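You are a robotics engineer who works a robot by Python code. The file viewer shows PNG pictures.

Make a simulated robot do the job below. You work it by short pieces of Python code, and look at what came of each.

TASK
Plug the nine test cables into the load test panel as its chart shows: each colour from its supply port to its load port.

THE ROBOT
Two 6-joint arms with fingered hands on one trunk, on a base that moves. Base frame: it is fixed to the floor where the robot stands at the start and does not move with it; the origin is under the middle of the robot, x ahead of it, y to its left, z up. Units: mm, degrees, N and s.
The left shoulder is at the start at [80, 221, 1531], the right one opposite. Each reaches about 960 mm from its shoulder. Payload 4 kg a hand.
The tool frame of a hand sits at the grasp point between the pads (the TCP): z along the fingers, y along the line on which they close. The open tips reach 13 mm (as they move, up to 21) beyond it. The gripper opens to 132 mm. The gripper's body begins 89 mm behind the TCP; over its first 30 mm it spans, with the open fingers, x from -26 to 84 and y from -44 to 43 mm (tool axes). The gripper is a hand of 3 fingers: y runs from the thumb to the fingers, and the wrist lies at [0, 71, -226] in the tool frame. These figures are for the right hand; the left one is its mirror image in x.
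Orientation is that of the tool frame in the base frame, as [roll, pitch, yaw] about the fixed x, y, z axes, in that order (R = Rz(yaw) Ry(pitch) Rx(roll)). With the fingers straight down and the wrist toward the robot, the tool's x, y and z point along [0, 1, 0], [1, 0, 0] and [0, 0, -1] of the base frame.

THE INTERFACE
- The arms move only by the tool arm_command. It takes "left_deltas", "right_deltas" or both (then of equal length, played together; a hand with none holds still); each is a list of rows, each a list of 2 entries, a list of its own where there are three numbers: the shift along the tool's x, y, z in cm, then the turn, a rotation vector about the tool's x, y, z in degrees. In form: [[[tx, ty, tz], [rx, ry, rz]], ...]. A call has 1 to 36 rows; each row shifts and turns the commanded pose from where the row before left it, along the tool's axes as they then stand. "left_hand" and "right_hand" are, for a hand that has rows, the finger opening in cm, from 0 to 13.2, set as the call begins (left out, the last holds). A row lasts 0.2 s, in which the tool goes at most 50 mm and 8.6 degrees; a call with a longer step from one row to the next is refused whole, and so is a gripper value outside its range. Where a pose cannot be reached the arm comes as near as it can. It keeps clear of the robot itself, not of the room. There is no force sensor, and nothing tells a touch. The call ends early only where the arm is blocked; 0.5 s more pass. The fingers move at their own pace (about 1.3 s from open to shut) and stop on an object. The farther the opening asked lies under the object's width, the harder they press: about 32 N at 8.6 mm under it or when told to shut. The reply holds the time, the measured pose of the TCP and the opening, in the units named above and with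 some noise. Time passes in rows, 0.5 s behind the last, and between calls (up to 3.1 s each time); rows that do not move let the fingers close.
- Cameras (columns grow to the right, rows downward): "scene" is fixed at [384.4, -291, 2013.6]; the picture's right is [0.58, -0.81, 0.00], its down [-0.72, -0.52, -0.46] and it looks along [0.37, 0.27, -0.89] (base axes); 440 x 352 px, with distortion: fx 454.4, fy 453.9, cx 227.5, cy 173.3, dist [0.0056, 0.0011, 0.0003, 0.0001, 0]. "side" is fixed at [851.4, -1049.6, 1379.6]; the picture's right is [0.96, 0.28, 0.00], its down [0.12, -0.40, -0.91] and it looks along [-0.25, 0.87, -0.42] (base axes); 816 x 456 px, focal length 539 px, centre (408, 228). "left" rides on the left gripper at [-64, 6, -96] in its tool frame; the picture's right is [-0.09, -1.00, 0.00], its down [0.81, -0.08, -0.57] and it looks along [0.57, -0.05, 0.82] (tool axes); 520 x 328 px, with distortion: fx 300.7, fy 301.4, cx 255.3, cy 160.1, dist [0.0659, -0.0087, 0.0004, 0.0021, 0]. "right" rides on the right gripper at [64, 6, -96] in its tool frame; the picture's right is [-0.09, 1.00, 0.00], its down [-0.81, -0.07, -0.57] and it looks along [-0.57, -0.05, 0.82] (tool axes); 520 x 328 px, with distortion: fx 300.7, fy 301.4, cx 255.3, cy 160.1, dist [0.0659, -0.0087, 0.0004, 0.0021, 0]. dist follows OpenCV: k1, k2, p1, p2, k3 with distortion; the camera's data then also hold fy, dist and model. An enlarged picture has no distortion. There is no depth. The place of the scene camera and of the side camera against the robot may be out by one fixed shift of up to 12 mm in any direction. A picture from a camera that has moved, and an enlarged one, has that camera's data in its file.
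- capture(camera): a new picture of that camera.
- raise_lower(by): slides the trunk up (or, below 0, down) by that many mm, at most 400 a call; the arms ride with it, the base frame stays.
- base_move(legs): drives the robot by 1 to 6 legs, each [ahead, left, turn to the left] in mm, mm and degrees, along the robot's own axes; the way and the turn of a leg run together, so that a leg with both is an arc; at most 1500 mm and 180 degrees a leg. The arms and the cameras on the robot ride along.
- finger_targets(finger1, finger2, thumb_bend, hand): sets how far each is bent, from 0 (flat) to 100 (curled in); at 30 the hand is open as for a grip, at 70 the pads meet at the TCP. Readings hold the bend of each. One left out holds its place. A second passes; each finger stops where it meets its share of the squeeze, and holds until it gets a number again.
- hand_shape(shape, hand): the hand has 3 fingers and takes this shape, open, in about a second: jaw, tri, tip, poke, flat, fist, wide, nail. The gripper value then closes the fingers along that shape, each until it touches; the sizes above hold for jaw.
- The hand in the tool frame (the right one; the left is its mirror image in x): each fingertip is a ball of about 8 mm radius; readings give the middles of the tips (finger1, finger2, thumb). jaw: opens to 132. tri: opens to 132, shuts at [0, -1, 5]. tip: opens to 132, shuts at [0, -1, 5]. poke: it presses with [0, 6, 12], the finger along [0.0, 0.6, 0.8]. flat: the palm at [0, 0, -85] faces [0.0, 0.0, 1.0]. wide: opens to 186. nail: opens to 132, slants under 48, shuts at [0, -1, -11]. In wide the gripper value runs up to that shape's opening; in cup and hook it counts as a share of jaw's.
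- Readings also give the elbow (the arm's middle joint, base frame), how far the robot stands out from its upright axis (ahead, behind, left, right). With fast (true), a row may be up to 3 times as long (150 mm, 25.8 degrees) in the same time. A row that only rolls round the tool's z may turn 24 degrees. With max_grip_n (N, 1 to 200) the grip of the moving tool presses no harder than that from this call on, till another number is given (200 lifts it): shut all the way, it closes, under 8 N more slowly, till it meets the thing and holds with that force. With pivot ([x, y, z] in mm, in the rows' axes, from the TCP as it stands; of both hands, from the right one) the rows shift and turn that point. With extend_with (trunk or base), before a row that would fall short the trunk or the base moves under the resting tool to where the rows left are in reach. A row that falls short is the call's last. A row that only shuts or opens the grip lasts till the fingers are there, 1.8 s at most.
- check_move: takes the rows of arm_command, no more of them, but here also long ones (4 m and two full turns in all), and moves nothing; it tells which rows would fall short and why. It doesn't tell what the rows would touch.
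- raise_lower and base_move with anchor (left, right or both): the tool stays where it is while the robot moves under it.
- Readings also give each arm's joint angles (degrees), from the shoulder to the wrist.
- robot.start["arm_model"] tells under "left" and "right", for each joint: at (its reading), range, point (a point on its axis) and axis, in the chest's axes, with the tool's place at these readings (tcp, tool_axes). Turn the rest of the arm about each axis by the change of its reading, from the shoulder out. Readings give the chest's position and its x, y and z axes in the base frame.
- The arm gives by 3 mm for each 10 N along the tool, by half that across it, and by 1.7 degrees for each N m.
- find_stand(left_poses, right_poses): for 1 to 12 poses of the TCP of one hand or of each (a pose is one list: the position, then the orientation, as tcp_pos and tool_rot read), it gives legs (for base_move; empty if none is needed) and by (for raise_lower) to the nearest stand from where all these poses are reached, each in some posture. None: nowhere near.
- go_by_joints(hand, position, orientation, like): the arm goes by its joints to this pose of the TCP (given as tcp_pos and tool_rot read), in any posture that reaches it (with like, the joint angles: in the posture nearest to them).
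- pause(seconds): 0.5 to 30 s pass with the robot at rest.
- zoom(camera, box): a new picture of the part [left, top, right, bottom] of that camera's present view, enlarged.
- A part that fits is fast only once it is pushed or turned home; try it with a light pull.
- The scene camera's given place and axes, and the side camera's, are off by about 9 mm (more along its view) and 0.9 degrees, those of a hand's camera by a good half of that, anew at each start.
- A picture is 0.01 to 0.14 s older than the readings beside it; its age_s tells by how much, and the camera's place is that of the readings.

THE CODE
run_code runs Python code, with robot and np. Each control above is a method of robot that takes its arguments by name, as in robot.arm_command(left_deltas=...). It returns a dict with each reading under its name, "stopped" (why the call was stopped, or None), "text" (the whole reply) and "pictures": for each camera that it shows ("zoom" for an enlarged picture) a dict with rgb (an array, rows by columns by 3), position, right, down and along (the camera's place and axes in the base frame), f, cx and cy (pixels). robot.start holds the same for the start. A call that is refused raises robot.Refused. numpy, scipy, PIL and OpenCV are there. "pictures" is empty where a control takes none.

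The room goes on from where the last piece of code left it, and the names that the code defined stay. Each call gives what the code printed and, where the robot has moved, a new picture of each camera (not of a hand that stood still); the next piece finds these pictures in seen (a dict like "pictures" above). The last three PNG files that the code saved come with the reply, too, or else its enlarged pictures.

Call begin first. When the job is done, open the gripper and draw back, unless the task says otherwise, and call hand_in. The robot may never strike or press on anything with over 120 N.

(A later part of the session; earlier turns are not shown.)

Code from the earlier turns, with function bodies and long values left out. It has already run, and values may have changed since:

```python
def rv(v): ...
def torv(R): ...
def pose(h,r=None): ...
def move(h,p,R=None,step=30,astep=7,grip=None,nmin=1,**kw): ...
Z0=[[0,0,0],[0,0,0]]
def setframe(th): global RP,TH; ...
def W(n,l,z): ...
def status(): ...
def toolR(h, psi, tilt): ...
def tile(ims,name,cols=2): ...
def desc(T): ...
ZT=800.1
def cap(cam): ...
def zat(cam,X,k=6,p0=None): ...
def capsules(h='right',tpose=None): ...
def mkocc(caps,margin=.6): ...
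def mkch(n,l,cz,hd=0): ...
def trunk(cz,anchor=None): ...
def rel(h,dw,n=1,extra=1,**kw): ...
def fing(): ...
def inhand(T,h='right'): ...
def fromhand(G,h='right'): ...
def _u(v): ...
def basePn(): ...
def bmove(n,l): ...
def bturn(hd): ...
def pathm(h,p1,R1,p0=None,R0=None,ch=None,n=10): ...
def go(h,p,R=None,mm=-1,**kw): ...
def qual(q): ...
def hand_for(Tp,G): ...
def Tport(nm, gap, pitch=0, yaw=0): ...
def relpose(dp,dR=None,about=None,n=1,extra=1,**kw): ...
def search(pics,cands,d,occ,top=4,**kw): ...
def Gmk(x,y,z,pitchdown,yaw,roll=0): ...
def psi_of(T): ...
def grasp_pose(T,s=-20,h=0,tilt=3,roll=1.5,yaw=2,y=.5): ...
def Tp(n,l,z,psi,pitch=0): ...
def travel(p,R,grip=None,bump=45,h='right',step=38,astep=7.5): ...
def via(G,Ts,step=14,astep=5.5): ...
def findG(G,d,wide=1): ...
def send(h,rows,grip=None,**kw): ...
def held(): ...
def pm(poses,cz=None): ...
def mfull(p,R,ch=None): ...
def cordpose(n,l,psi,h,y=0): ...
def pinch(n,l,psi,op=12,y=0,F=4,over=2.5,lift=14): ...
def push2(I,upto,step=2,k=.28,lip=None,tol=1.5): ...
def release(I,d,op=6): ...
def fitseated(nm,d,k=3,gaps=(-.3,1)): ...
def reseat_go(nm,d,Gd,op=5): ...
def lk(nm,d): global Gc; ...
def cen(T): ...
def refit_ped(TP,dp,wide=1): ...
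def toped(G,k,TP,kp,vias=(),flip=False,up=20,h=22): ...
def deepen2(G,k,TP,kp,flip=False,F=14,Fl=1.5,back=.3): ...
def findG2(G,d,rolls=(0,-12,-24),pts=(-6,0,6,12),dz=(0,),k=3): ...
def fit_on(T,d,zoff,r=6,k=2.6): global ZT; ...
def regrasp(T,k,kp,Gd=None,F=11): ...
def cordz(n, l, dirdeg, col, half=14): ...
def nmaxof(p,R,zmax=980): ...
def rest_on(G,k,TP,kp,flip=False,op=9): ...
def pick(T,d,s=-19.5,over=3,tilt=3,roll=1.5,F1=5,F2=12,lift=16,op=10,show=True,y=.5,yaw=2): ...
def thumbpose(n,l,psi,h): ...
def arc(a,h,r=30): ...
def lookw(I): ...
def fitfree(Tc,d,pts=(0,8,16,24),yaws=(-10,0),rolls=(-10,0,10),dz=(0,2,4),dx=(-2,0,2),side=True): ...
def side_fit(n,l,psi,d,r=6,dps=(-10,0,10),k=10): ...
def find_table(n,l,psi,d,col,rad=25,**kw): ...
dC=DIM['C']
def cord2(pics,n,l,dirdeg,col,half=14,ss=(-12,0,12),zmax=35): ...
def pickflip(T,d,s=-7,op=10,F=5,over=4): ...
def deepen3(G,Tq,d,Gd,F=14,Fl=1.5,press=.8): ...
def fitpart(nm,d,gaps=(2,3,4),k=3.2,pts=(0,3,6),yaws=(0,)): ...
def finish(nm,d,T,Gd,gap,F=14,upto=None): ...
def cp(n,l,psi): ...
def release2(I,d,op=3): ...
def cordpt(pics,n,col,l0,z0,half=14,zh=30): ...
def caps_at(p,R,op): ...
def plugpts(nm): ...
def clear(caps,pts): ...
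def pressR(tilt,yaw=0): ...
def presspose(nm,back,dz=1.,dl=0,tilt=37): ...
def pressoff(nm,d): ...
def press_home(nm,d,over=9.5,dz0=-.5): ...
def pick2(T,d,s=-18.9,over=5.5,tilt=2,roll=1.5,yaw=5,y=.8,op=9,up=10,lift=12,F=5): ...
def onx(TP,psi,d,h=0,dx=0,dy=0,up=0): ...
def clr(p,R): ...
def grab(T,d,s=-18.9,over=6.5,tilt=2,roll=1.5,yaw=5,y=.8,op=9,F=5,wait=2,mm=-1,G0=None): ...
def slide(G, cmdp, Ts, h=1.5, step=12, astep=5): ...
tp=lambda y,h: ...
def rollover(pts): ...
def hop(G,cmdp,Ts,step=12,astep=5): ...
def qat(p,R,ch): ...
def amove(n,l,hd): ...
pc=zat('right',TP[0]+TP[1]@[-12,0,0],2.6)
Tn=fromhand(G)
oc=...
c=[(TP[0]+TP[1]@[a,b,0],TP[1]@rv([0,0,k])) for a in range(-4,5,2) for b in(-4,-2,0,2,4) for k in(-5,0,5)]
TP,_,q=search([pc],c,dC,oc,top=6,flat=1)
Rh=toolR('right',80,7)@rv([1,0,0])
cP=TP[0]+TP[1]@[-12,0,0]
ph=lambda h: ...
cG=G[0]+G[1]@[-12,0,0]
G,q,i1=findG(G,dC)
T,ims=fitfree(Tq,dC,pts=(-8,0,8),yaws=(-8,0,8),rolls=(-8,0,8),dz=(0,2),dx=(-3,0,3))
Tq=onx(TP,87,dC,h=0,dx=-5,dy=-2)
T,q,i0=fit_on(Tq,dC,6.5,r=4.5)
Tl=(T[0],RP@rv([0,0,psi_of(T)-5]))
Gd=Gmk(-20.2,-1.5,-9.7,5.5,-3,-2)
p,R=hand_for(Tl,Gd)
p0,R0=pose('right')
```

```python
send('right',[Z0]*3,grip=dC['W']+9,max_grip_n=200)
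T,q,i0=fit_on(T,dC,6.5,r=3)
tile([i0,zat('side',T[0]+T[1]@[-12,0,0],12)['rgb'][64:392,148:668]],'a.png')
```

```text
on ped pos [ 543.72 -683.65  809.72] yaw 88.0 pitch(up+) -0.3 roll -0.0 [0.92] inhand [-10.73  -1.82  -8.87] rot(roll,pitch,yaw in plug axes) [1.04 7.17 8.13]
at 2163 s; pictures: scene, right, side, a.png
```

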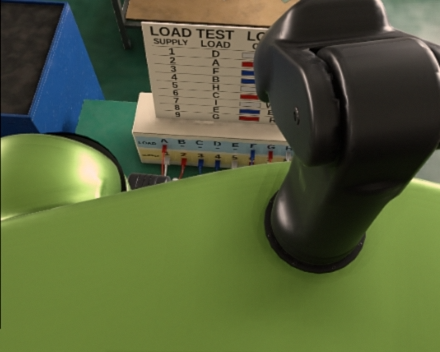

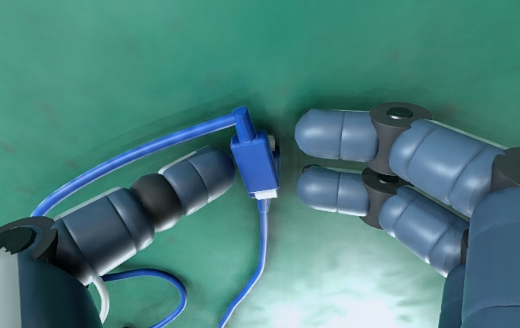

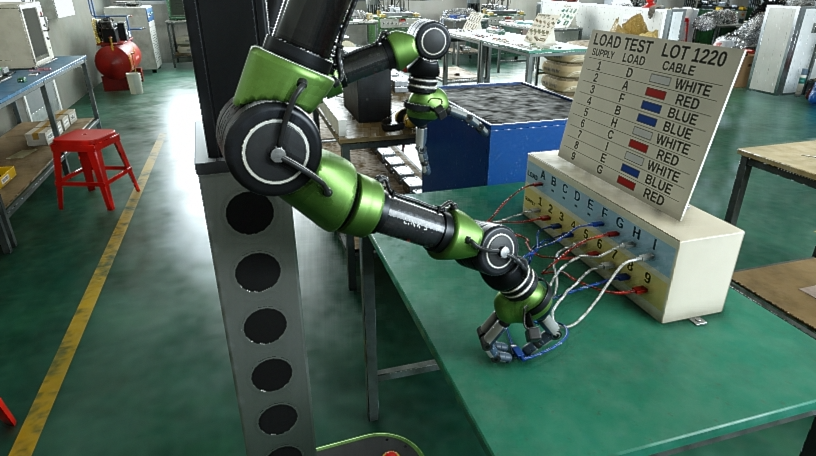

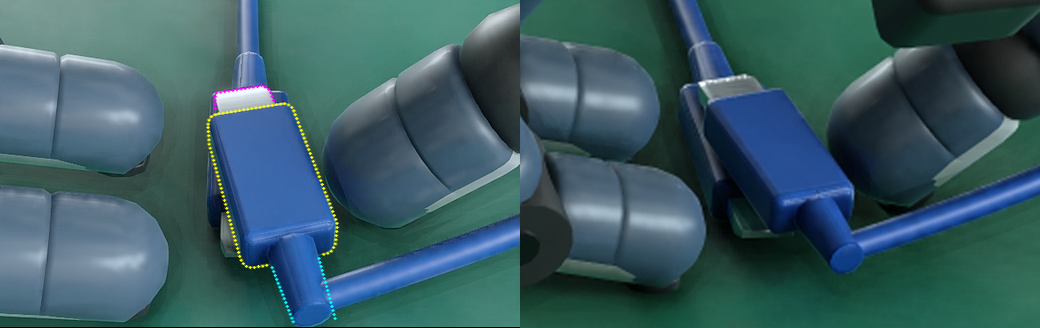

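```python
p0,R0=pose('right'); G=inhand(T)
xh=_u(R0[:,0]*[1,1,0]); yh=_u(R0[:,1]*[1,1,0])
relpose(yh*-2.2,n=1,extra=0); relpose(xh*9.6+[0,0,-.6],R0@rv([-2,0,0])@R0.T,n=2)
T,q,i0=fit_on(T,dC,6.5,r=3); G=inhand(T); ims=[i0]
if q>.7 and abs(G[0][0]+20.2)<1.3:
    send('right',[Z0],grip=0,max_grip_n=4); send('right',[Z0]*3)
    Tf,im=fitfree(T,dC,pts=(-4,0,5),yaws=(-12,-6,0),rolls=(-6,0,6),dz=(0,),dx=(-1.5,0,1.5),side=False); ims+=im; G=inhand(Tf); print(fing())
tile(ims,'a.png')
```

```text
on ped pos [ 544.33 -679.6   809.84] yaw 81.0 pitch(up+) -0.0 roll 0.0 [0.45] inhand [-23.34   0.6   -7.91] rot(roll,pitch,yaw in plug axes) [-1.08  7.15  1.06]
at 2165 s; pictures: scene, right, side, a.png
```

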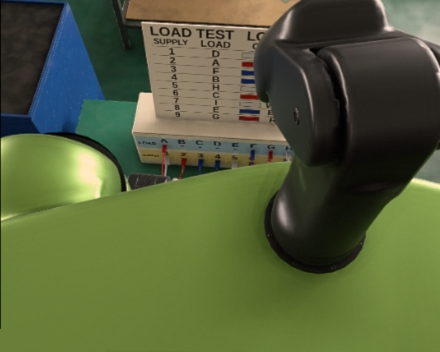

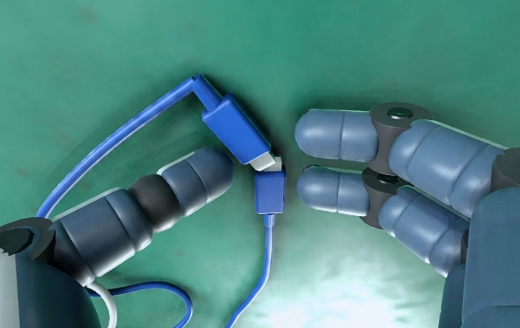

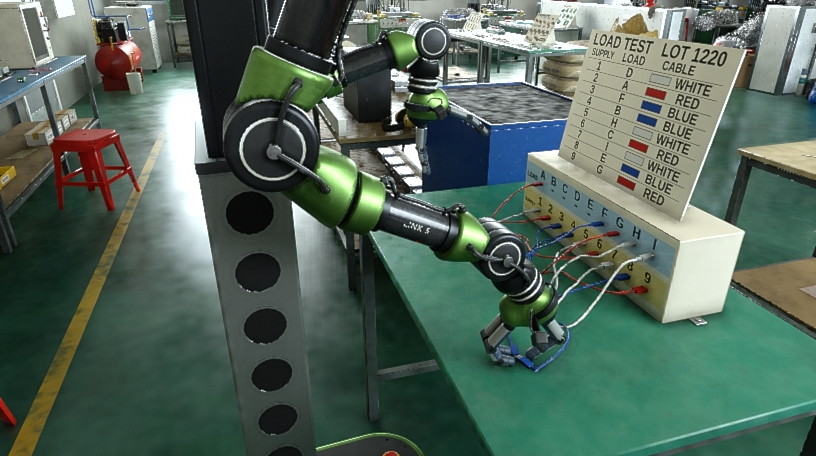

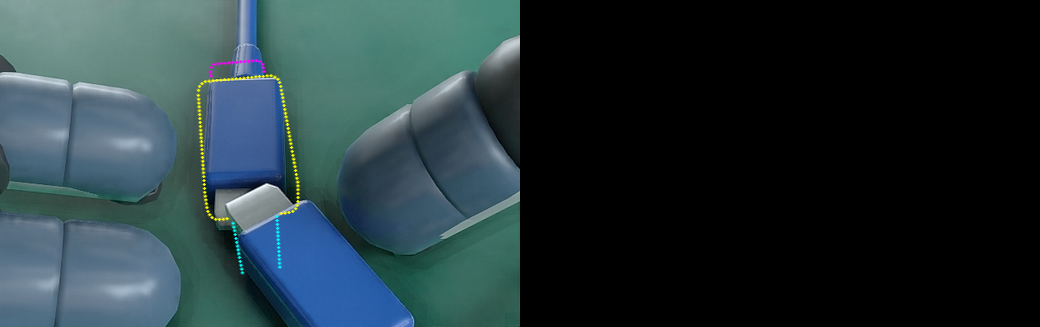

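```python
relpose(xh*26+yh*0+[0,0,.8],n=4); relpose(xh*-20+[0,0,12],n=3)
go('right',pose('right')[0]+xh*-8+[0,0,6],toolR('right',77,2),step=8); send('right',[Z0])
TP,q,i0=fit_on(TP,dC,0,r=4.5)
tile([i0,cap('right')['rgb'],zat('side',W(548,-710,803),6)['rgb'][64:392,148:668]],'a.png')
```

```text
!! right hand out of reach, approached as far as the arm can: row 3 (row 3: joint 6 at its end (1 is at the shoulder); short by 8.0 mm and 0.0 degrees)
Traceback (most recent call last):
  File "code406", line 1, in <module>
    relpose(xh*26+yh*0+[0,0,.8],n=4); relpose(xh*-20+[0,0,12],n=3)
    ~~~~~~~^^^^^^^^^^^^^^^^^^^^^^^^^
  File "code42", line 45, in relpose
    return send('right',mkrows(p0,R0,about+dR@(p0-about)+dp,dR@R0,step=10,astep=3,nmin=n)+[Z0]*extra,**kw)
  File "code106", line 8, in send
    if r.get('stopped') or 'out of reach' in r['text']: raise RuntimeError('STOPPED '+str(r.get('stopped')))
                                                        ^^^^^^^^^^^^^^^^^^^^^^^^^^^^^^^^^^^^^^^^^^^^^^^^^^^^
RuntimeError: STOPPED None
at 2167 s; pictures: scene, right, side
```

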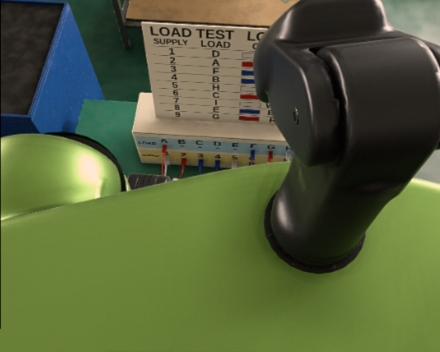

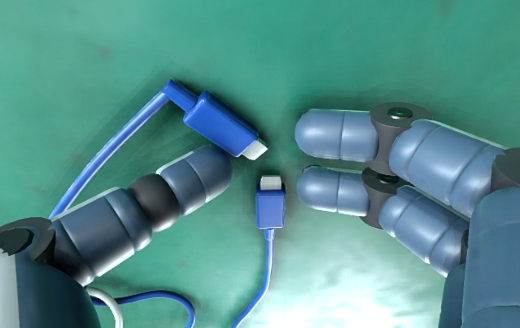

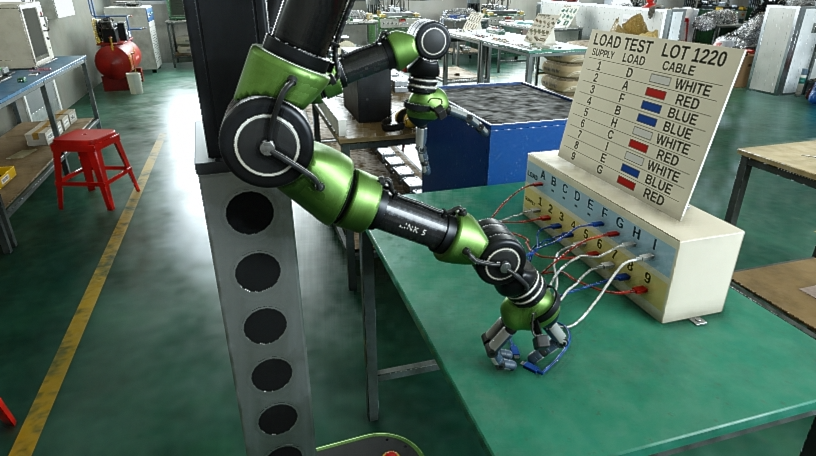

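```python
p0,R0=pose('right'); print(status())
move('right',p0+xh*-6+[0,0,22],rv([0,0,-8])@R0,step=10); send('right',[Z0])
go('right',W(545,-695,830),toolR('right',72,1.5),step=10); send('right',[Z0])
TP,q,i0=fit_on(TP,dC,0,r=4.5)
T,q,i1=fit_on(Tp(548,-708,803.35,128),dC,0,r=7.5)
for yw in (174,178,183):
    print(yw,[qat(*grasp_pose((TP[0]+TP[1]@[d_,0,0],TP[1]),-9,-3,1.5,1.5,yw,0),None) for d_ in (0,18)])
tile([i0,i1,cap('right')['rgb']],'a.png')
```

```text
left [ 578.84 -287.11 1038.6 ] [147.6, -0.2, 120.2] w 131.8 q [-4.9, -29.2, 0.0, 136.7, -0.2, -115.1, -0.2]
right [ 539.07 -712.44  799.5 ] [178.8, 6.5, -68.0] w 21.7 q [6.4, -33.0, 0.0, 96.7, 2.2, -24.4, -172.6]
base [488.1, -287.1, 35.0] chest [488.9, -286.4, 1545.1] t 2167.0
None
on ped pos [ 542.65 -695.6   803.29] yaw -104.5 pitch(up+) 0.5 roll -0.0 [0.99] inhand [ 1.08  3.28 27.98] rot(roll,pitch,yaw in plug axes) [  -2.99    0.25 -175.93]
on ped pos [ 544.33 -701.25  803.35] yaw 133.3 pitch(up+) -0.0 roll 0.0 [0.17] inhand [ 5.9  -0.11 27.81] rot(roll,pitch,yaw in plug axes) [ 0.85  1.22 61.8 ]
174 [(array([ -21.,  -30.,    0.,   94.,  -44.,  -40., -107.]), 25), (array([ -14.,  -32.,    0.,   95.,  -42.,  -35., -113.]), 20)]
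178 [(array([ -19.,  -31.,    0.,   94.,  -42.,  -36., -113.]), 21), (array([ -12.,  -32.,    0.,   95.,  -39.,  -31., -121.]), 16)]
183 [(array([ -16.,  -31.,    0.,   95.,  -38.,  -31., -122.]), 16), (array([  -9.,  -32.,    0.,   95.,  -32.,  -27., -132.]), 12)]
at 2170 s; pictures: scene, right, side, a.png
```

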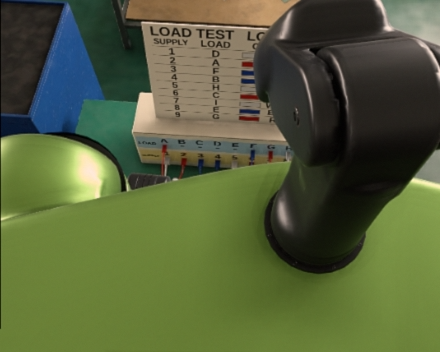

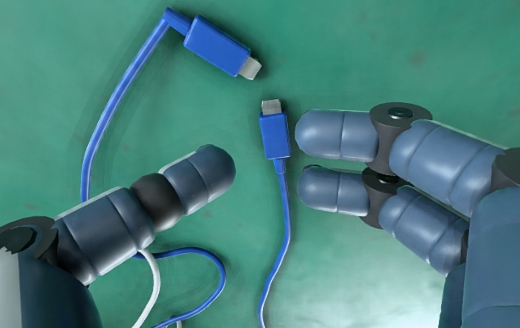

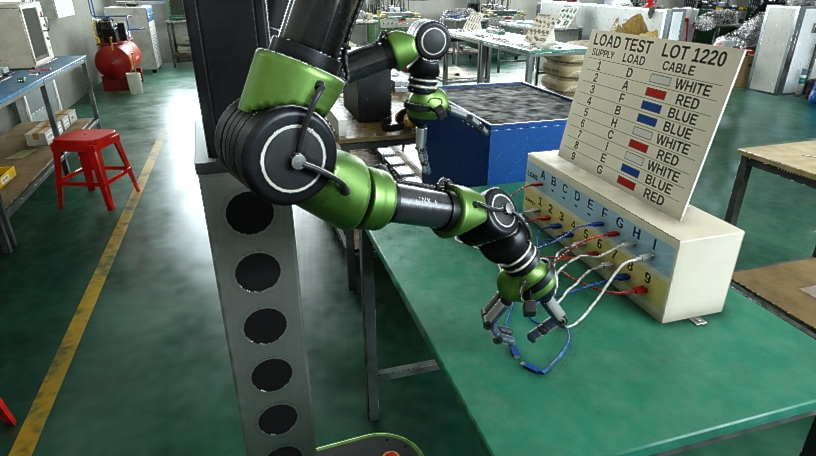

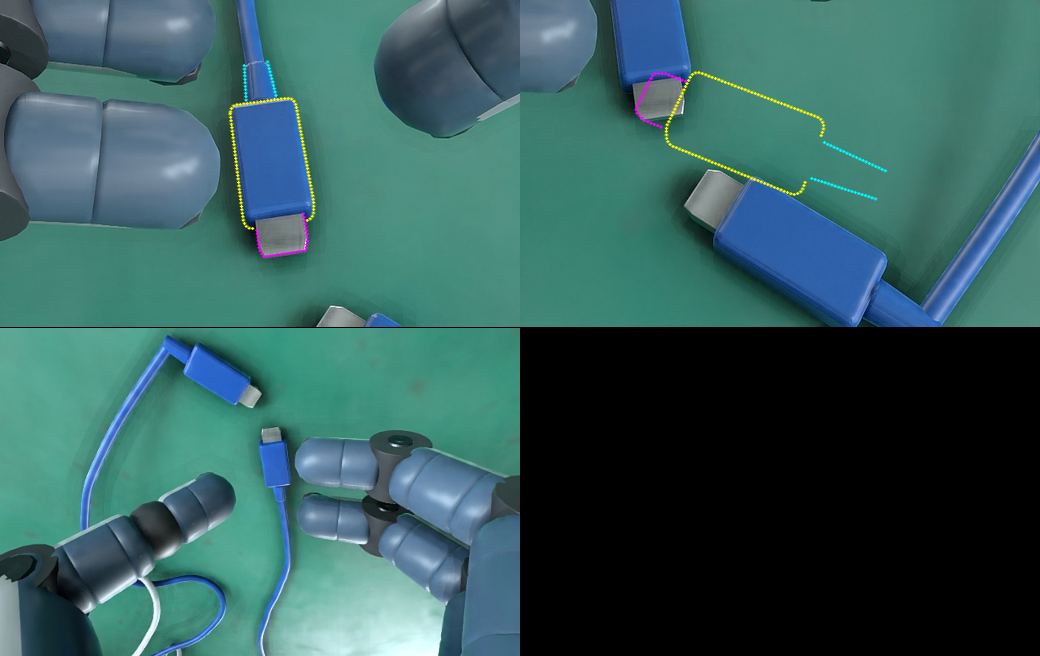

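```python
TP,G3,cmdp,ims=grab(TP,dC,s=-8.5,yaw=179,tilt=1.5,y=-.5,over=5,op=8)
Tt=(TP[0]+TP[1]@[18,-2,0],TP[1]@rv([0,0,3]))
slide(G3,cmdp,[Tt],h=1.2,step=6)
G3,q,i0=findG(G3,dC); print(desc(fromhand(G3)))
rel('right',[0,0,-1]); send('right',[Z0]*2,grip=20,max_grip_n=200); rel('right',[0,0,30],n=3)
TP,q,i1=fit_on(fromhand(G3) if False else Tt,dC,0,r=7.5)
tile([i0,i1,cap('right')['rgb']],'a.png')
```

```text
on ped pos [ 542.94 -693.81  803.33] yaw -104.2 pitch(up+) 0.3 roll -0.0 [0.97] inhand [ 8.75 -1.06 10.65] rot(roll,pitch,yaw in plug axes) [  -3.03    2.38 -178.98]
on ped pos [ 542.32 -694.41  803.17] yaw -104.6 pitch(up+) 1.1 roll 0.3 [0.85] inhand [ 9.08 -0.68 -3.34] rot(roll,pitch,yaw in plug axes) [  -4.48    1.96 -179.19]
on ped pos [ 542.05 -693.3   803.29] yaw -104.4 pitch(up+) 0.4 roll 0.1 [0.9] inhand [ 7.65 -0.21 -5.65] rot(roll,pitch,yaw in plug axes) [  -2.51    2.2  -179.07]
down z 797.8
inhand [ 8.04 -0.87 -6.15] rot(roll,pitch,yaw in plug axes) [  3.07  -1.8  177.41] [0.98] w 9.7 tips [[12.5, 10.5, -10.0], [-12.4, 11.0, -10.4], [-0.2, -12.9, -13.3]]
[ 535.02 -701.61  799.6 ] w 8.5 tips [[11.5, 12.0, -11.3], [-12.4, 11.0, -10.4], [-0.4, -12.8, -12.3]]
inhand [ 7.18 -0.89 -2.86] rot(roll,pitch,yaw in plug axes) [ -3.68  -8.73 176.97] [0.98] w 8.5 tips [[11.5, 12.0, -11.3], [-12.4, 11.0, -10.4], [-0.4, -12.8, -12.3]]
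pos [ 534.69 -708.89  802.32] yaw -101.7 pitch(up+) -3.6 roll -4.1
on ped pos [ 537.5  -704.88  803.36] yaw -113.9 pitch(up+) 0.2 roll 0.1 [1.0] inhand [ 2.82 -1.51 26.73] rot(roll,pitch,yaw in plug axes) [  2.55  -1.89 164.99]
at 2180 s; pictures: scene, right, side, a.png
```

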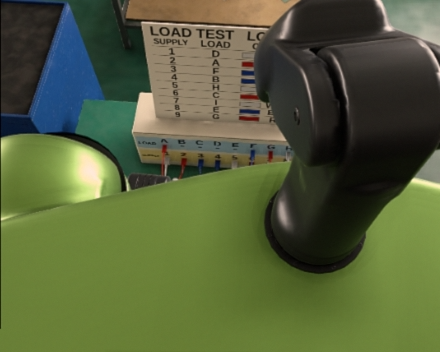

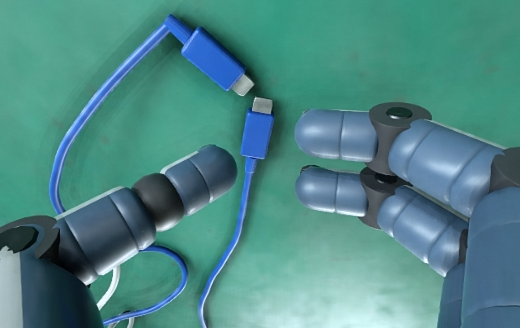

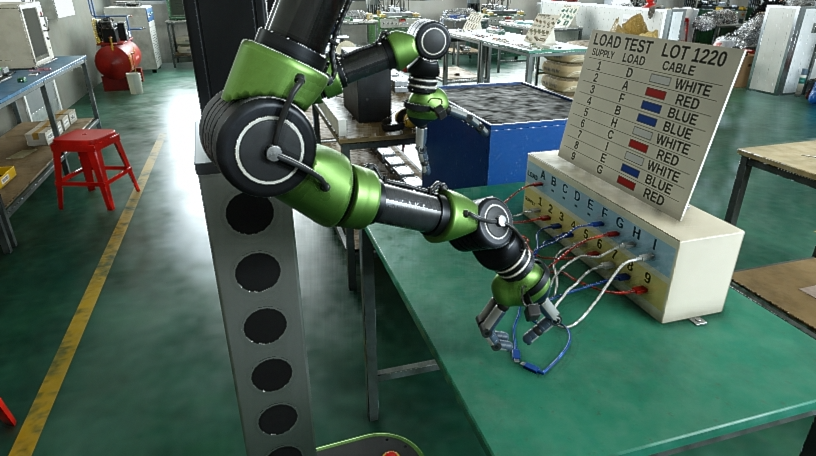

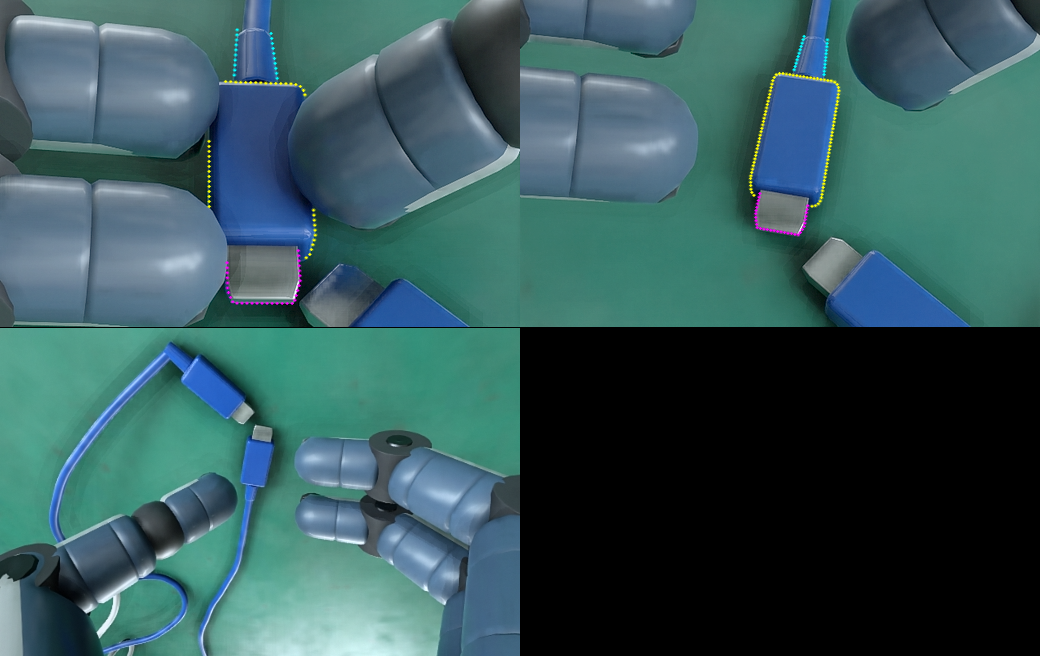

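```python
go('right',W(570,-700,860),toolR('right',45,2),step=20); go('right',W(600,-700,880),toolR('right',0,2),step=20)
bturn(-10); bmove(238,-440); trunk(1578)
Tc=Tp(542,-722,803.35,127)
print(qat(*grasp_pose(Tc,-19,36,2,1.5,5,0),None),qat(*hand_for(onx(TP,112,dC),Gmk(-20.2,-2.5,-9.7,5.5,-7,-3)),None))
travel(*grasp_pose(Tc,-19,36,2,1.5,5,0),grip=22,bump=30)
T,q,i0=fit_on(Tc,dC,0,r=6); print(status())
TP2,q,i1=fit_on(TP,dC,0,r=4.5)
tile([i0,i1],'a.png')
```

```text
base [ 260.95 -499.71   -9.9 ]
base [ 239.06 -443.27   -9.9 ]
(array([ 18., -14.,   0.,  85.,  45., -64.,  93.]), 11) (array([  9., -14.,   0.,  79.,  41., -49., 111.]), 18)
on ped pos [ 542.87 -718.95  803.38] yaw 123.5 pitch(up+) 0.3 roll -0.0 [1.0] inhand [-18.47  -3.39  31.8 ] rot(roll,pitch,yaw in plug axes) [ 1.47  2.16 -8.53]
left [ 596.4  -302.19 1070.8 ] [147.6, -0.2, 107.4] w 131.8 q [-4.8, -29.1, 0.0, 136.8, -0.2, -115.3, -0.3]
right [ 552.88 -736.49  834.3 ] [-178.3, 2.3, -15.7] w 21.5 q [18.4, -14.7, 0.0, 85.6, 44.8, -64.5, 92.6]
base [438.4, -247.7, 22.3] chest [438.7, -248.3, 1577.3] t 2201.6
None
on ped pos [ 536.67 -702.4   803.37] yaw -113.6 pitch(up+) 0.0 roll -0.1 [1.0] inhand [-34.89  -9.87  32.66] rot(roll,pitch,yaw in plug axes) [  3.3   -0.36 114.3 ]
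at 2202 s; pictures: scene, right, left, side, a.png
```

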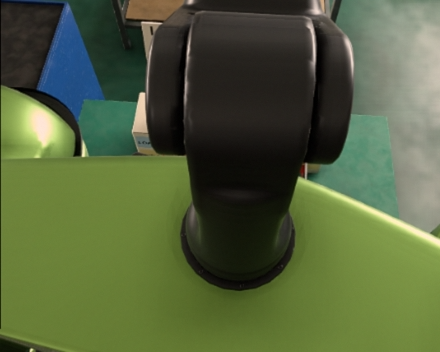

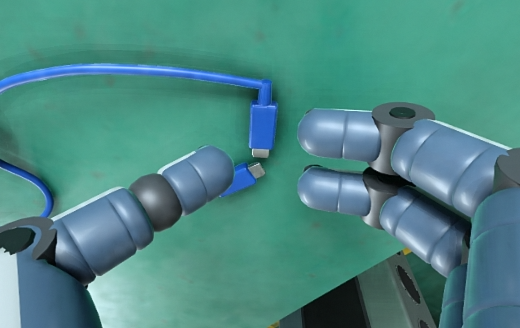

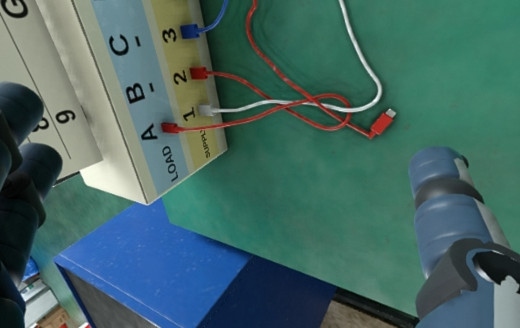

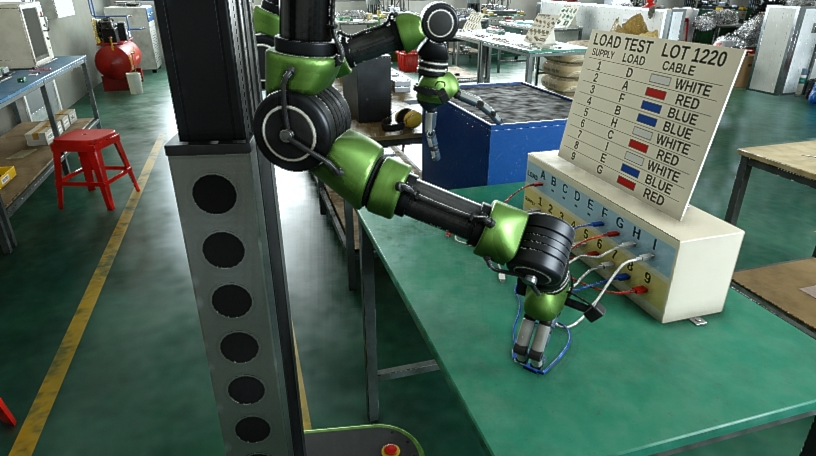

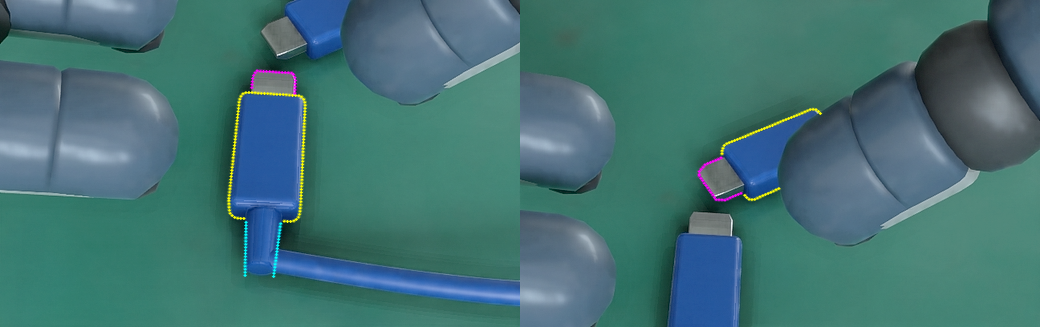

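```python
TP=TP2
T,G,cmdp,ims=grab(T,dC,s=-19.2)
Tq=onx(TP,113,dC,h=3.5,dx=2.5,up=1); To=onx(TP,108,dC,h=4.5,dx=30,dy=-3,up=1)
hop(G,cmdp,[onx(TP,117,dC,h=4.5,dx=-12,up=1),To],step=10)
G,q,i0=findG(G,dC,.8); print(desc(fromhand(G))); ims.append(i0)
if held() and q>.7:
    go('right',*hand_for(Tq,G),step=7); send('right',[Z0]); G,q,i1=findG(G,dC,.8); print(desc(fromhand(G)),desc(Tq)); ims.append(i1)
tile(ims,'a.png')
```

```text
on ped pos [ 543.98 -719.88  803.3 ] yaw 123.5 pitch(up+) -0.0 roll -0.0 [0.89] inhand [-17.68  -2.    10.88] rot(roll,pitch,yaw in plug axes) [ 1.37  2.1  -4.97]
on ped pos [ 543.17 -719.43  803.31] yaw 123.5 pitch(up+) 0.2 roll -0.0 [0.94] inhand [-20.01  -2.3   -0.26] rot(roll,pitch,yaw in plug axes) [ 1.37  1.83 -4.95]
on ped pos [ 543.68 -719.4   803.2 ] yaw 123.6 pitch(up+) -0.1 roll -0.0 [0.96] inhand [-18.76  -1.24  -5.85] rot(roll,pitch,yaw in plug axes) [ 1.52  1.73 -4.87]
down z 796.8
inhand [-18.17  -4.19  -6.14] rot(roll,pitch,yaw in plug axes) [ 1.24  1.77 -9.84] [1.0] w 9.3 tips [[11.6, 10.2, -12.3], [-11.8, 10.4, -11.0], [-0.6, -13.0, -13.5]]
[ 532.58 -668.52  808.2 ] [ 536.14 -668.21  807.69] w 7.4 tips [[11.8, 9.8, -11.5], [-11.8, 10.4, -11.0], [0.2, -12.4, -13.0]]
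inhand [-18.78  -4.02  -4.13] rot(roll,pitch,yaw in plug axes) [ 1.94  0.25 -9.53] [1.0] w 7.4 tips [[11.8, 9.8, -11.5], [-11.8, 10.4, -11.0], [0.2, -12.4, -13.0]]
pos [ 527.3  -650.33  813.44] yaw 108.6 pitch(up+) 2.9 roll 1.0
inhand [-18.04  -3.98  -4.97] rot(roll,pitch,yaw in plug axes) [ 2.25  0.56 -9.59] [0.93] w 7.4 tips [[11.8, 9.8, -11.5], [-11.8, 10.4, -11.0], [0.2, -12.4, -13.0]]
pos [ 535.38 -679.69  813.23] yaw 112.7 pitch(up+) 0.6 roll 0.2 pos [ 535.81 -678.06  813.77] yaw 113.0 pitch(up+) 1.0 roll 0.0
at 2212 s; pictures: scene, right, side, a.png
```

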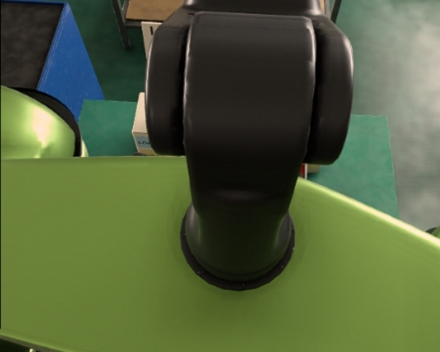

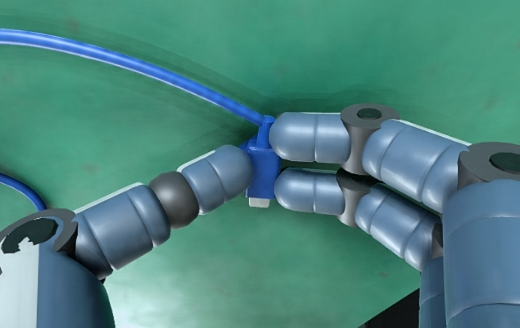

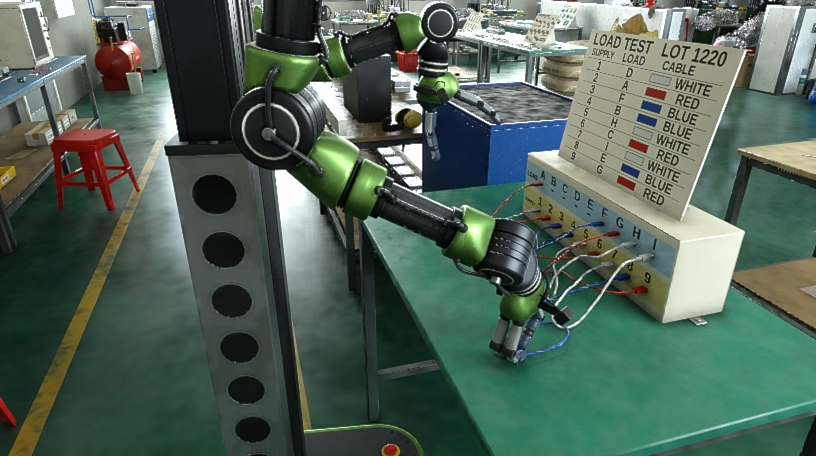

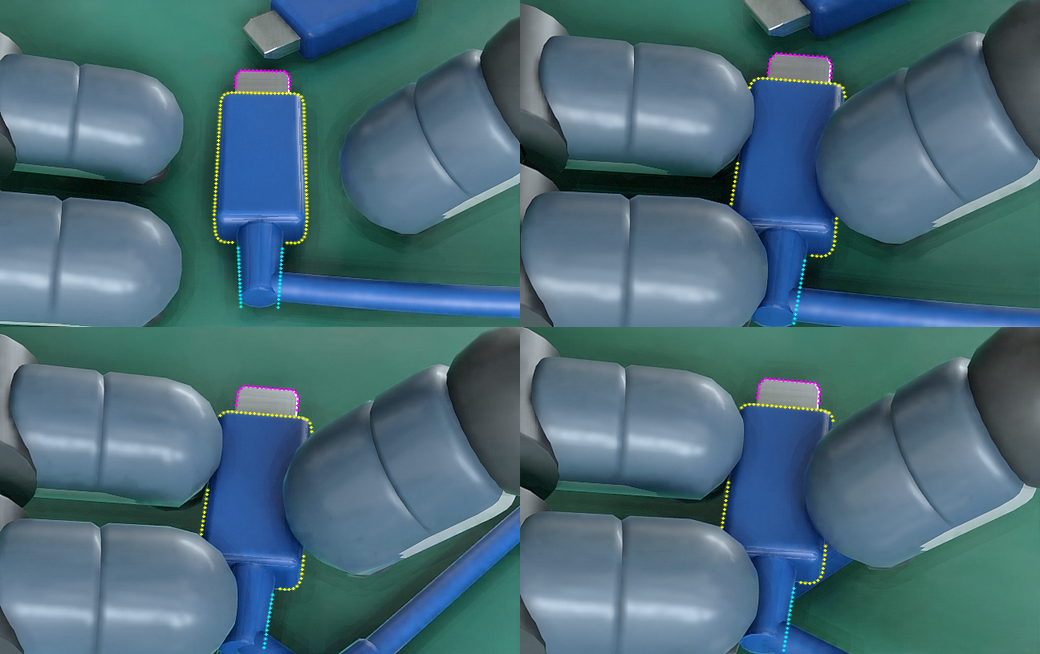

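```python
Tq=onx(TP,113,dC,h=0,dx=1,up=0)
go('right',*hand_for(Tq,G),step=2,astep=2); send('right',[Z0],grip=0,max_grip_n=1.5)
send('right',[Z0]*3,grip=dC['W']+6,max_grip_n=200)
T,q,i0=fit_on(Tq,dC,6.5,r=6)
print(fing()); tile([i0,zat('side',T[0]+T[1]@[-12,0,0],10)['rgb'][64:392,148:668]],'a.png')
```

```text
on ped pos [ 538.26 -682.87  809.75] yaw 102.7 pitch(up+) 0.0 roll 0.1 [0.98] inhand [-14.04  -2.7   -5.52] rot(roll,pitch,yaw in plug axes) [  1.78   0.84 -19.68]
w 19.0 tips [[11.7, 17.4, -10.8], [-11.4, 17.2, -11.8], [0.3, -18.2, -11.7]]
at 2215 s; pictures: scene, right, side, a.png
```

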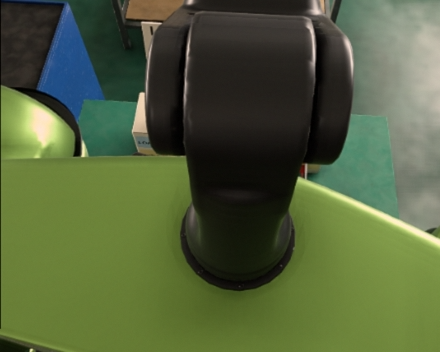

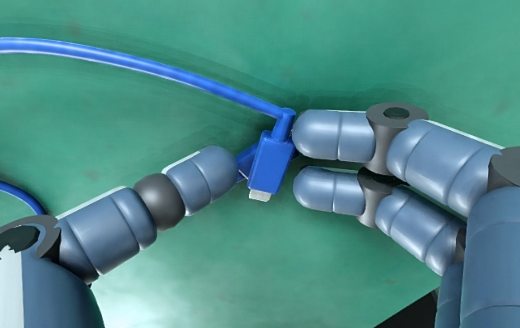

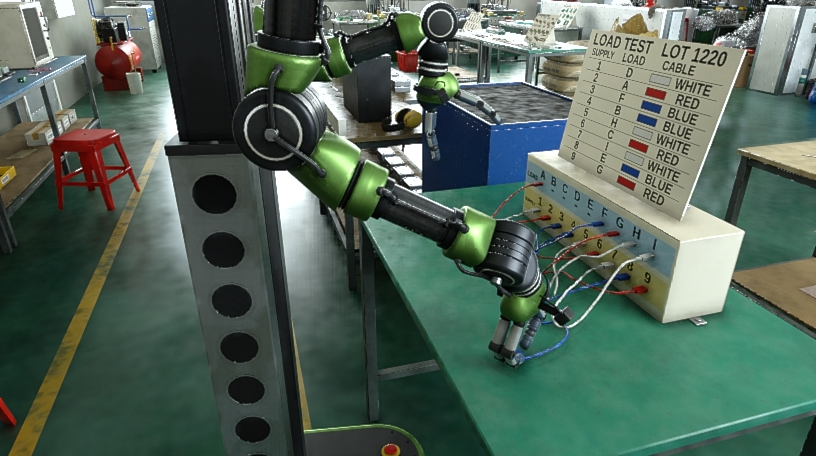

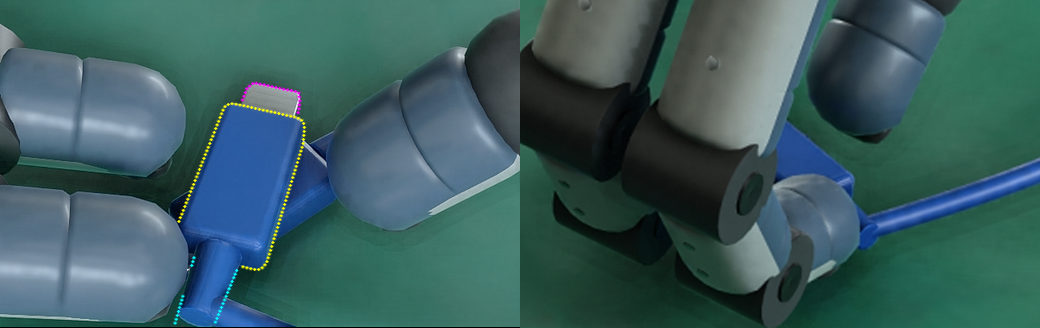

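```python
Gm=Gmk(-20,-1.8,-6.5,4,-7,-2); T=(T[0],RP@rv([0,0,psi_of(T)]))
print(pathm('right',*hand_for(T,Gm)),qat(*hand_for((T[0],RP@rv([0,0,95])),Gd),None))
go('right',*hand_for(T,Gm),step=2,astep=3,grip=dC['W']+8); send('right',[Z0])
T,q,i0=fit_on(T,dC,6.5,r=4.5)
print(fing()); tile([i0,zat('side',T[0]+T[1]@[-12,0,0],10)['rgb'][64:392,148:668]],'a.png')
```

```text
(np.float64(15.977252789465979), array([  7.06, -16.72,   0.  ,  81.37,  39.09, -41.18, 120.19])) (array([  6., -18.,   0.,  81.,  35., -34., 134.]), 18)
on ped pos [ 539.64 -684.93  809.65] yaw 102.3 pitch(up+) -0.3 roll 0.2 [0.92] inhand [-18.39  -2.3   -7.09] rot(roll,pitch,yaw in plug axes) [-1.69  4.41 -7.87]
w 20.8 tips [[12.1, 18.2, -10.1], [-11.7, 18.3, -11.4], [-0.3, -19.0, -12.4]]
at 2217 s; pictures: scene, right, side, a.png
```

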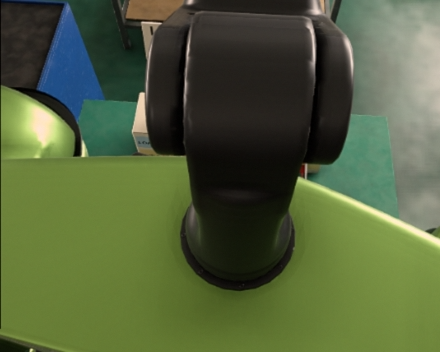

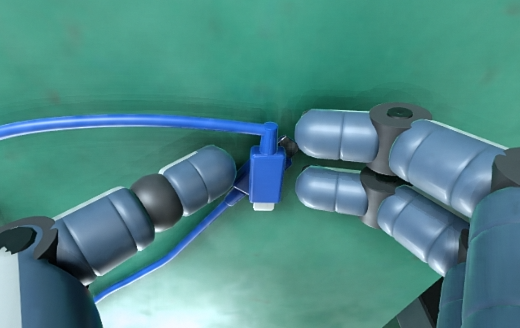

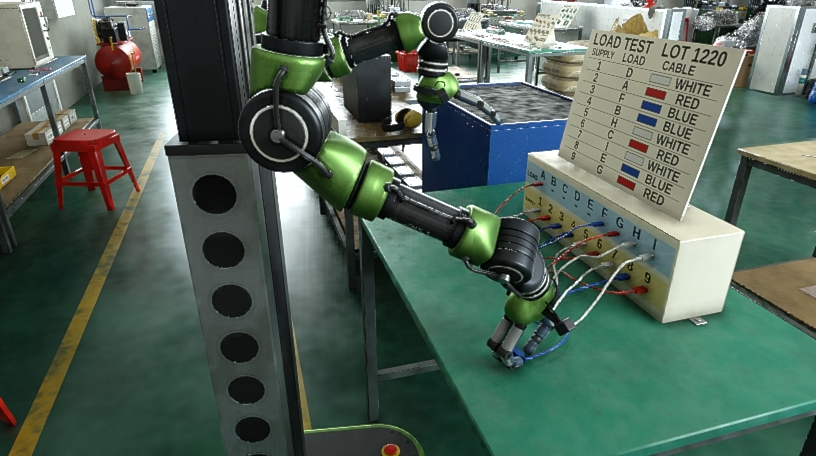

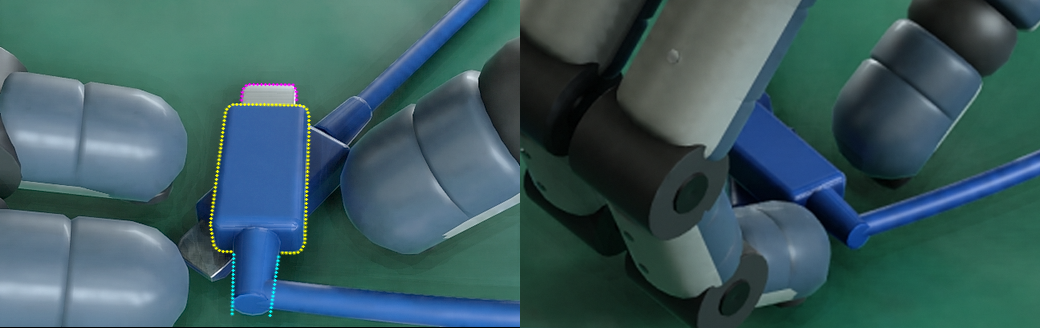

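```python
G,q,ims=regrasp(T,'C','C',Gmk(-20.1,-2.3,-9.7,5.5,-7,-3))
tile(ims,'a.png')
```

```text
on ped pos [ 539.72 -684.21  809.7 ] yaw 102.2 pitch(up+) -0.4 roll 0.2 [0.93] inhand [-20.34  -2.22  -8.59] rot(roll,pitch,yaw in plug axes) [-2.44  5.75 -7.08]
on ped pos [ 539.8  -684.13  809.69] yaw 102.3 pitch(up+) -0.2 roll 0.2 [0.95] inhand [-20.41  -2.31  -8.77] rot(roll,pitch,yaw in plug axes) [-2.38  5.56 -7.02]
inhand [-19.52  -1.9   -8.76] rot(roll,pitch,yaw in plug axes) [-2.96  5.98 -6.69] [0.98] w 6.5 tips [[11.3, 11.0, -11.0], [-11.3, 11.6, -10.8], [-0.3, -11.5, -12.1]]
inhand [-20.42  -2.01  -7.5 ] rot(roll,pitch,yaw in plug axes) [-2.    5.85 -6.87] [0.97] w 6.1 tips [[11.3, 11.0, -11.0], [-11.3, 11.6, -10.8], [-0.3, -11.5, -12.1]]
SHALLOW, kept light
at 2221 s; pictures: scene, right, side, a.png
```

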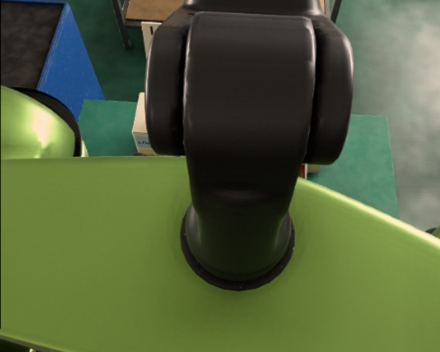

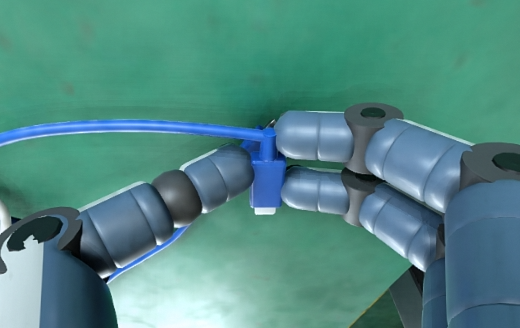

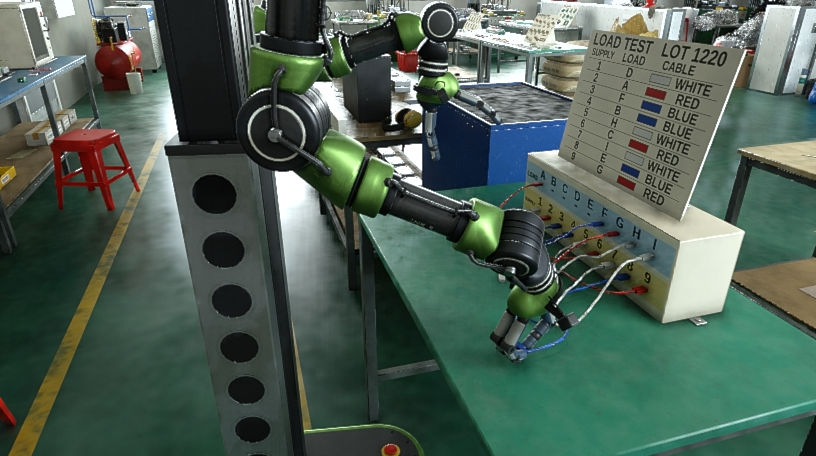

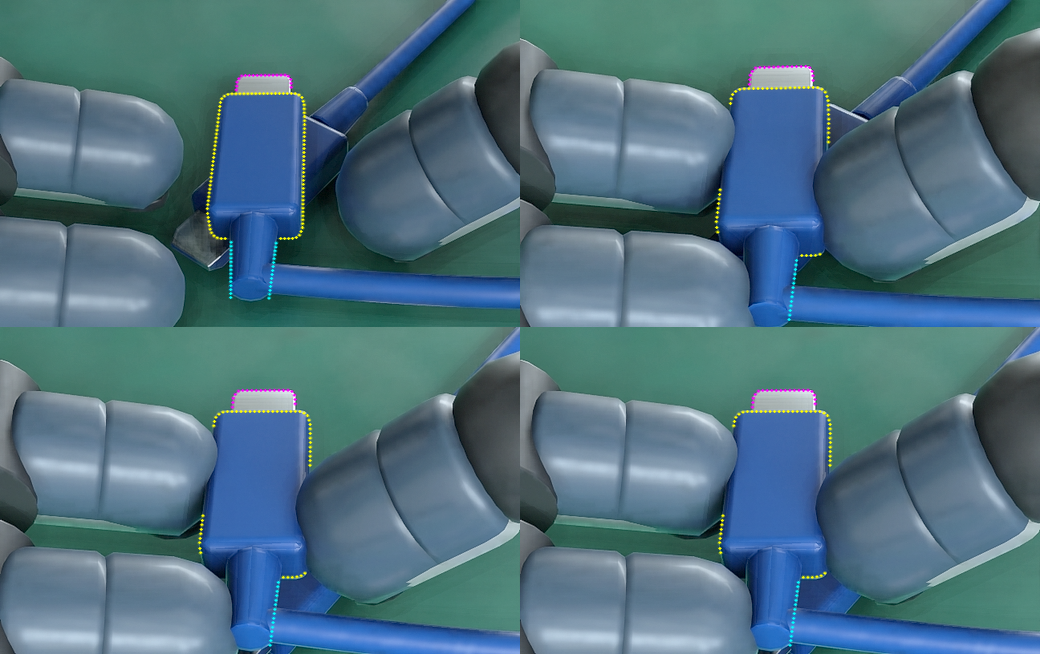

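```python
send('right',[Z0]*2,grip=0,max_grip_n=10); G,q,i0=findG(G,dC); G,q,i0=findG(G,dC)
tile([i0],'a.png')
def rolled(T,r): return (T[0],T[1]@rv([r,0,0]))
way=[Tp(540,-745,830,140),Tp(570,-795,832,185),Tp(625,-812,835,228),Tp(680,-795,845,270),Tp(712,-750,870,310),Tp(715,-700,915,345),Tp(715,-600,935,360),Tp(730,-470,935,360),Tport('E',36)]
for cz in (1500,1540,1580):
    print(cz,[qat(*hand_for(t,G),mkch(*basePn()[:2],cz,basePn()[2]))[1] for t in way],[qat(*hand_for(t,G),mkch(262,-460,cz,5))[1] for t in way])
print([qat(*hand_for(t,G),None)[0] for t in way])
```

```text
inhand [-20.54  -1.9   -7.58] rot(roll,pitch,yaw in plug axes) [-2.68  6.46 -6.78] [0.97] w 6.2 tips [[11.3, 11.0, -11.0], [-11.3, 11.6, -10.8], [-0.3, -11.5, -12.1]]
inhand [-20.4   -1.91  -7.75] rot(roll,pitch,yaw in plug axes) [-2.89  6.59 -6.8 ] [0.97] w 6.2 tips [[11.3, 11.0, -11.0], [-11.3, 11.6, -10.8], [-0.3, -11.5, -12.1]]
1500 [17, 5, -4, -1, 7, 16, 9, -1, 16] [-22, 1, -7, -4, 5, 15, 12, 3, 10]
1540 [20, 11, 4, 6, 13, 19, 9, -1, 10] [-16, 7, 0, 3, 10, 20, 17, 5, 15]
1580 [24, 17, 9, 8, 16, 20, 9, 1, 1] [-7, 14, 8, 10, 16, 24, 22, 4, 16]
[array([ 19.,  -6.,   0.,  75.,  39., -77.,  85.]), array([ 16.,   8.,   0.,  60.,  25., -97.,  51.]), array([   8.,   19.,    0.,   44.,    6., -101.,   19.]), array([ -2.,  22.,   0.,  42., -14., -99., -11.]), array([-10.,  15.,   0.,  58., -30., -96., -41.]), array([-16.,   5.,   0.,  79., -38., -88., -70.]), array([-29.,   5.,   0.,  82., -38., -90., -74.]), array([-43.,  17.,   0.,  66., -36., -95., -61.]), array([-42.,  38.,   0.,  27., -36., -81., -51.])]
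at 2222 s; pictures: scene, side, a.png
```

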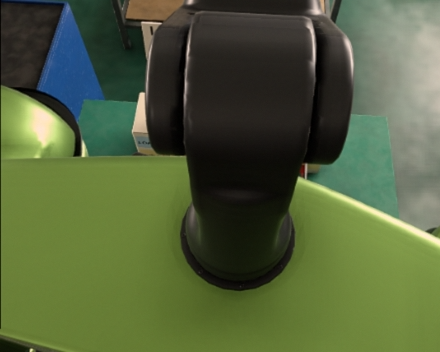

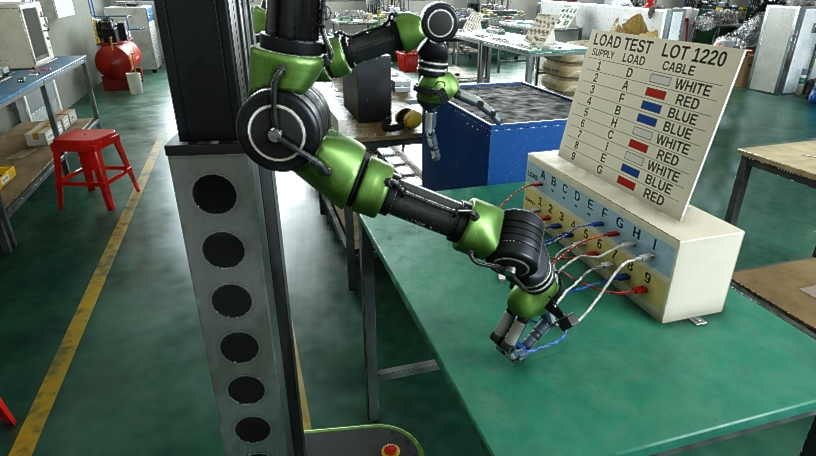

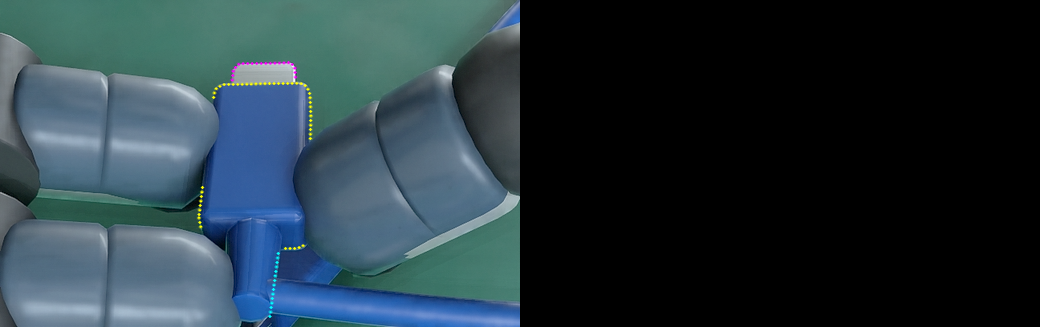

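```python
ims=[]; sv=lambda X,k=3:zat('side',X,k)['rgb'][64:392,148:668]
via(G,way[:4],step=14,astep=6); print(fing()); ims.append(sv(W(680,-720,850)))
via(G,way[4:6],step=14,astep=6); print(fing()); ims.append(sv(W(690,-660,870)))
G,q,i0=findG(G,dC); ims.append(i0)
tile(ims,'a.png')
```

```text
w 6.2 tips [[11.3, 11.0, -11.0], [-11.3, 11.6, -10.8], [0.7, -12.5, -13.1]]
w 6.2 tips [[11.3, 11.0, -11.0], [-11.3, 11.6, -10.8], [0.7, -12.5, -13.1]]
inhand [-19.48  -1.83  -8.65] rot(roll,pitch,yaw in plug axes) [-3.8   7.71 -6.83] [0.95] w 6.2 tips [[11.3, 11.0, -11.0], [-11.3, 11.6, -10.8], [0.7, -12.5, -13.1]]
at 2235 s; pictures: scene, right, side, a.png
```

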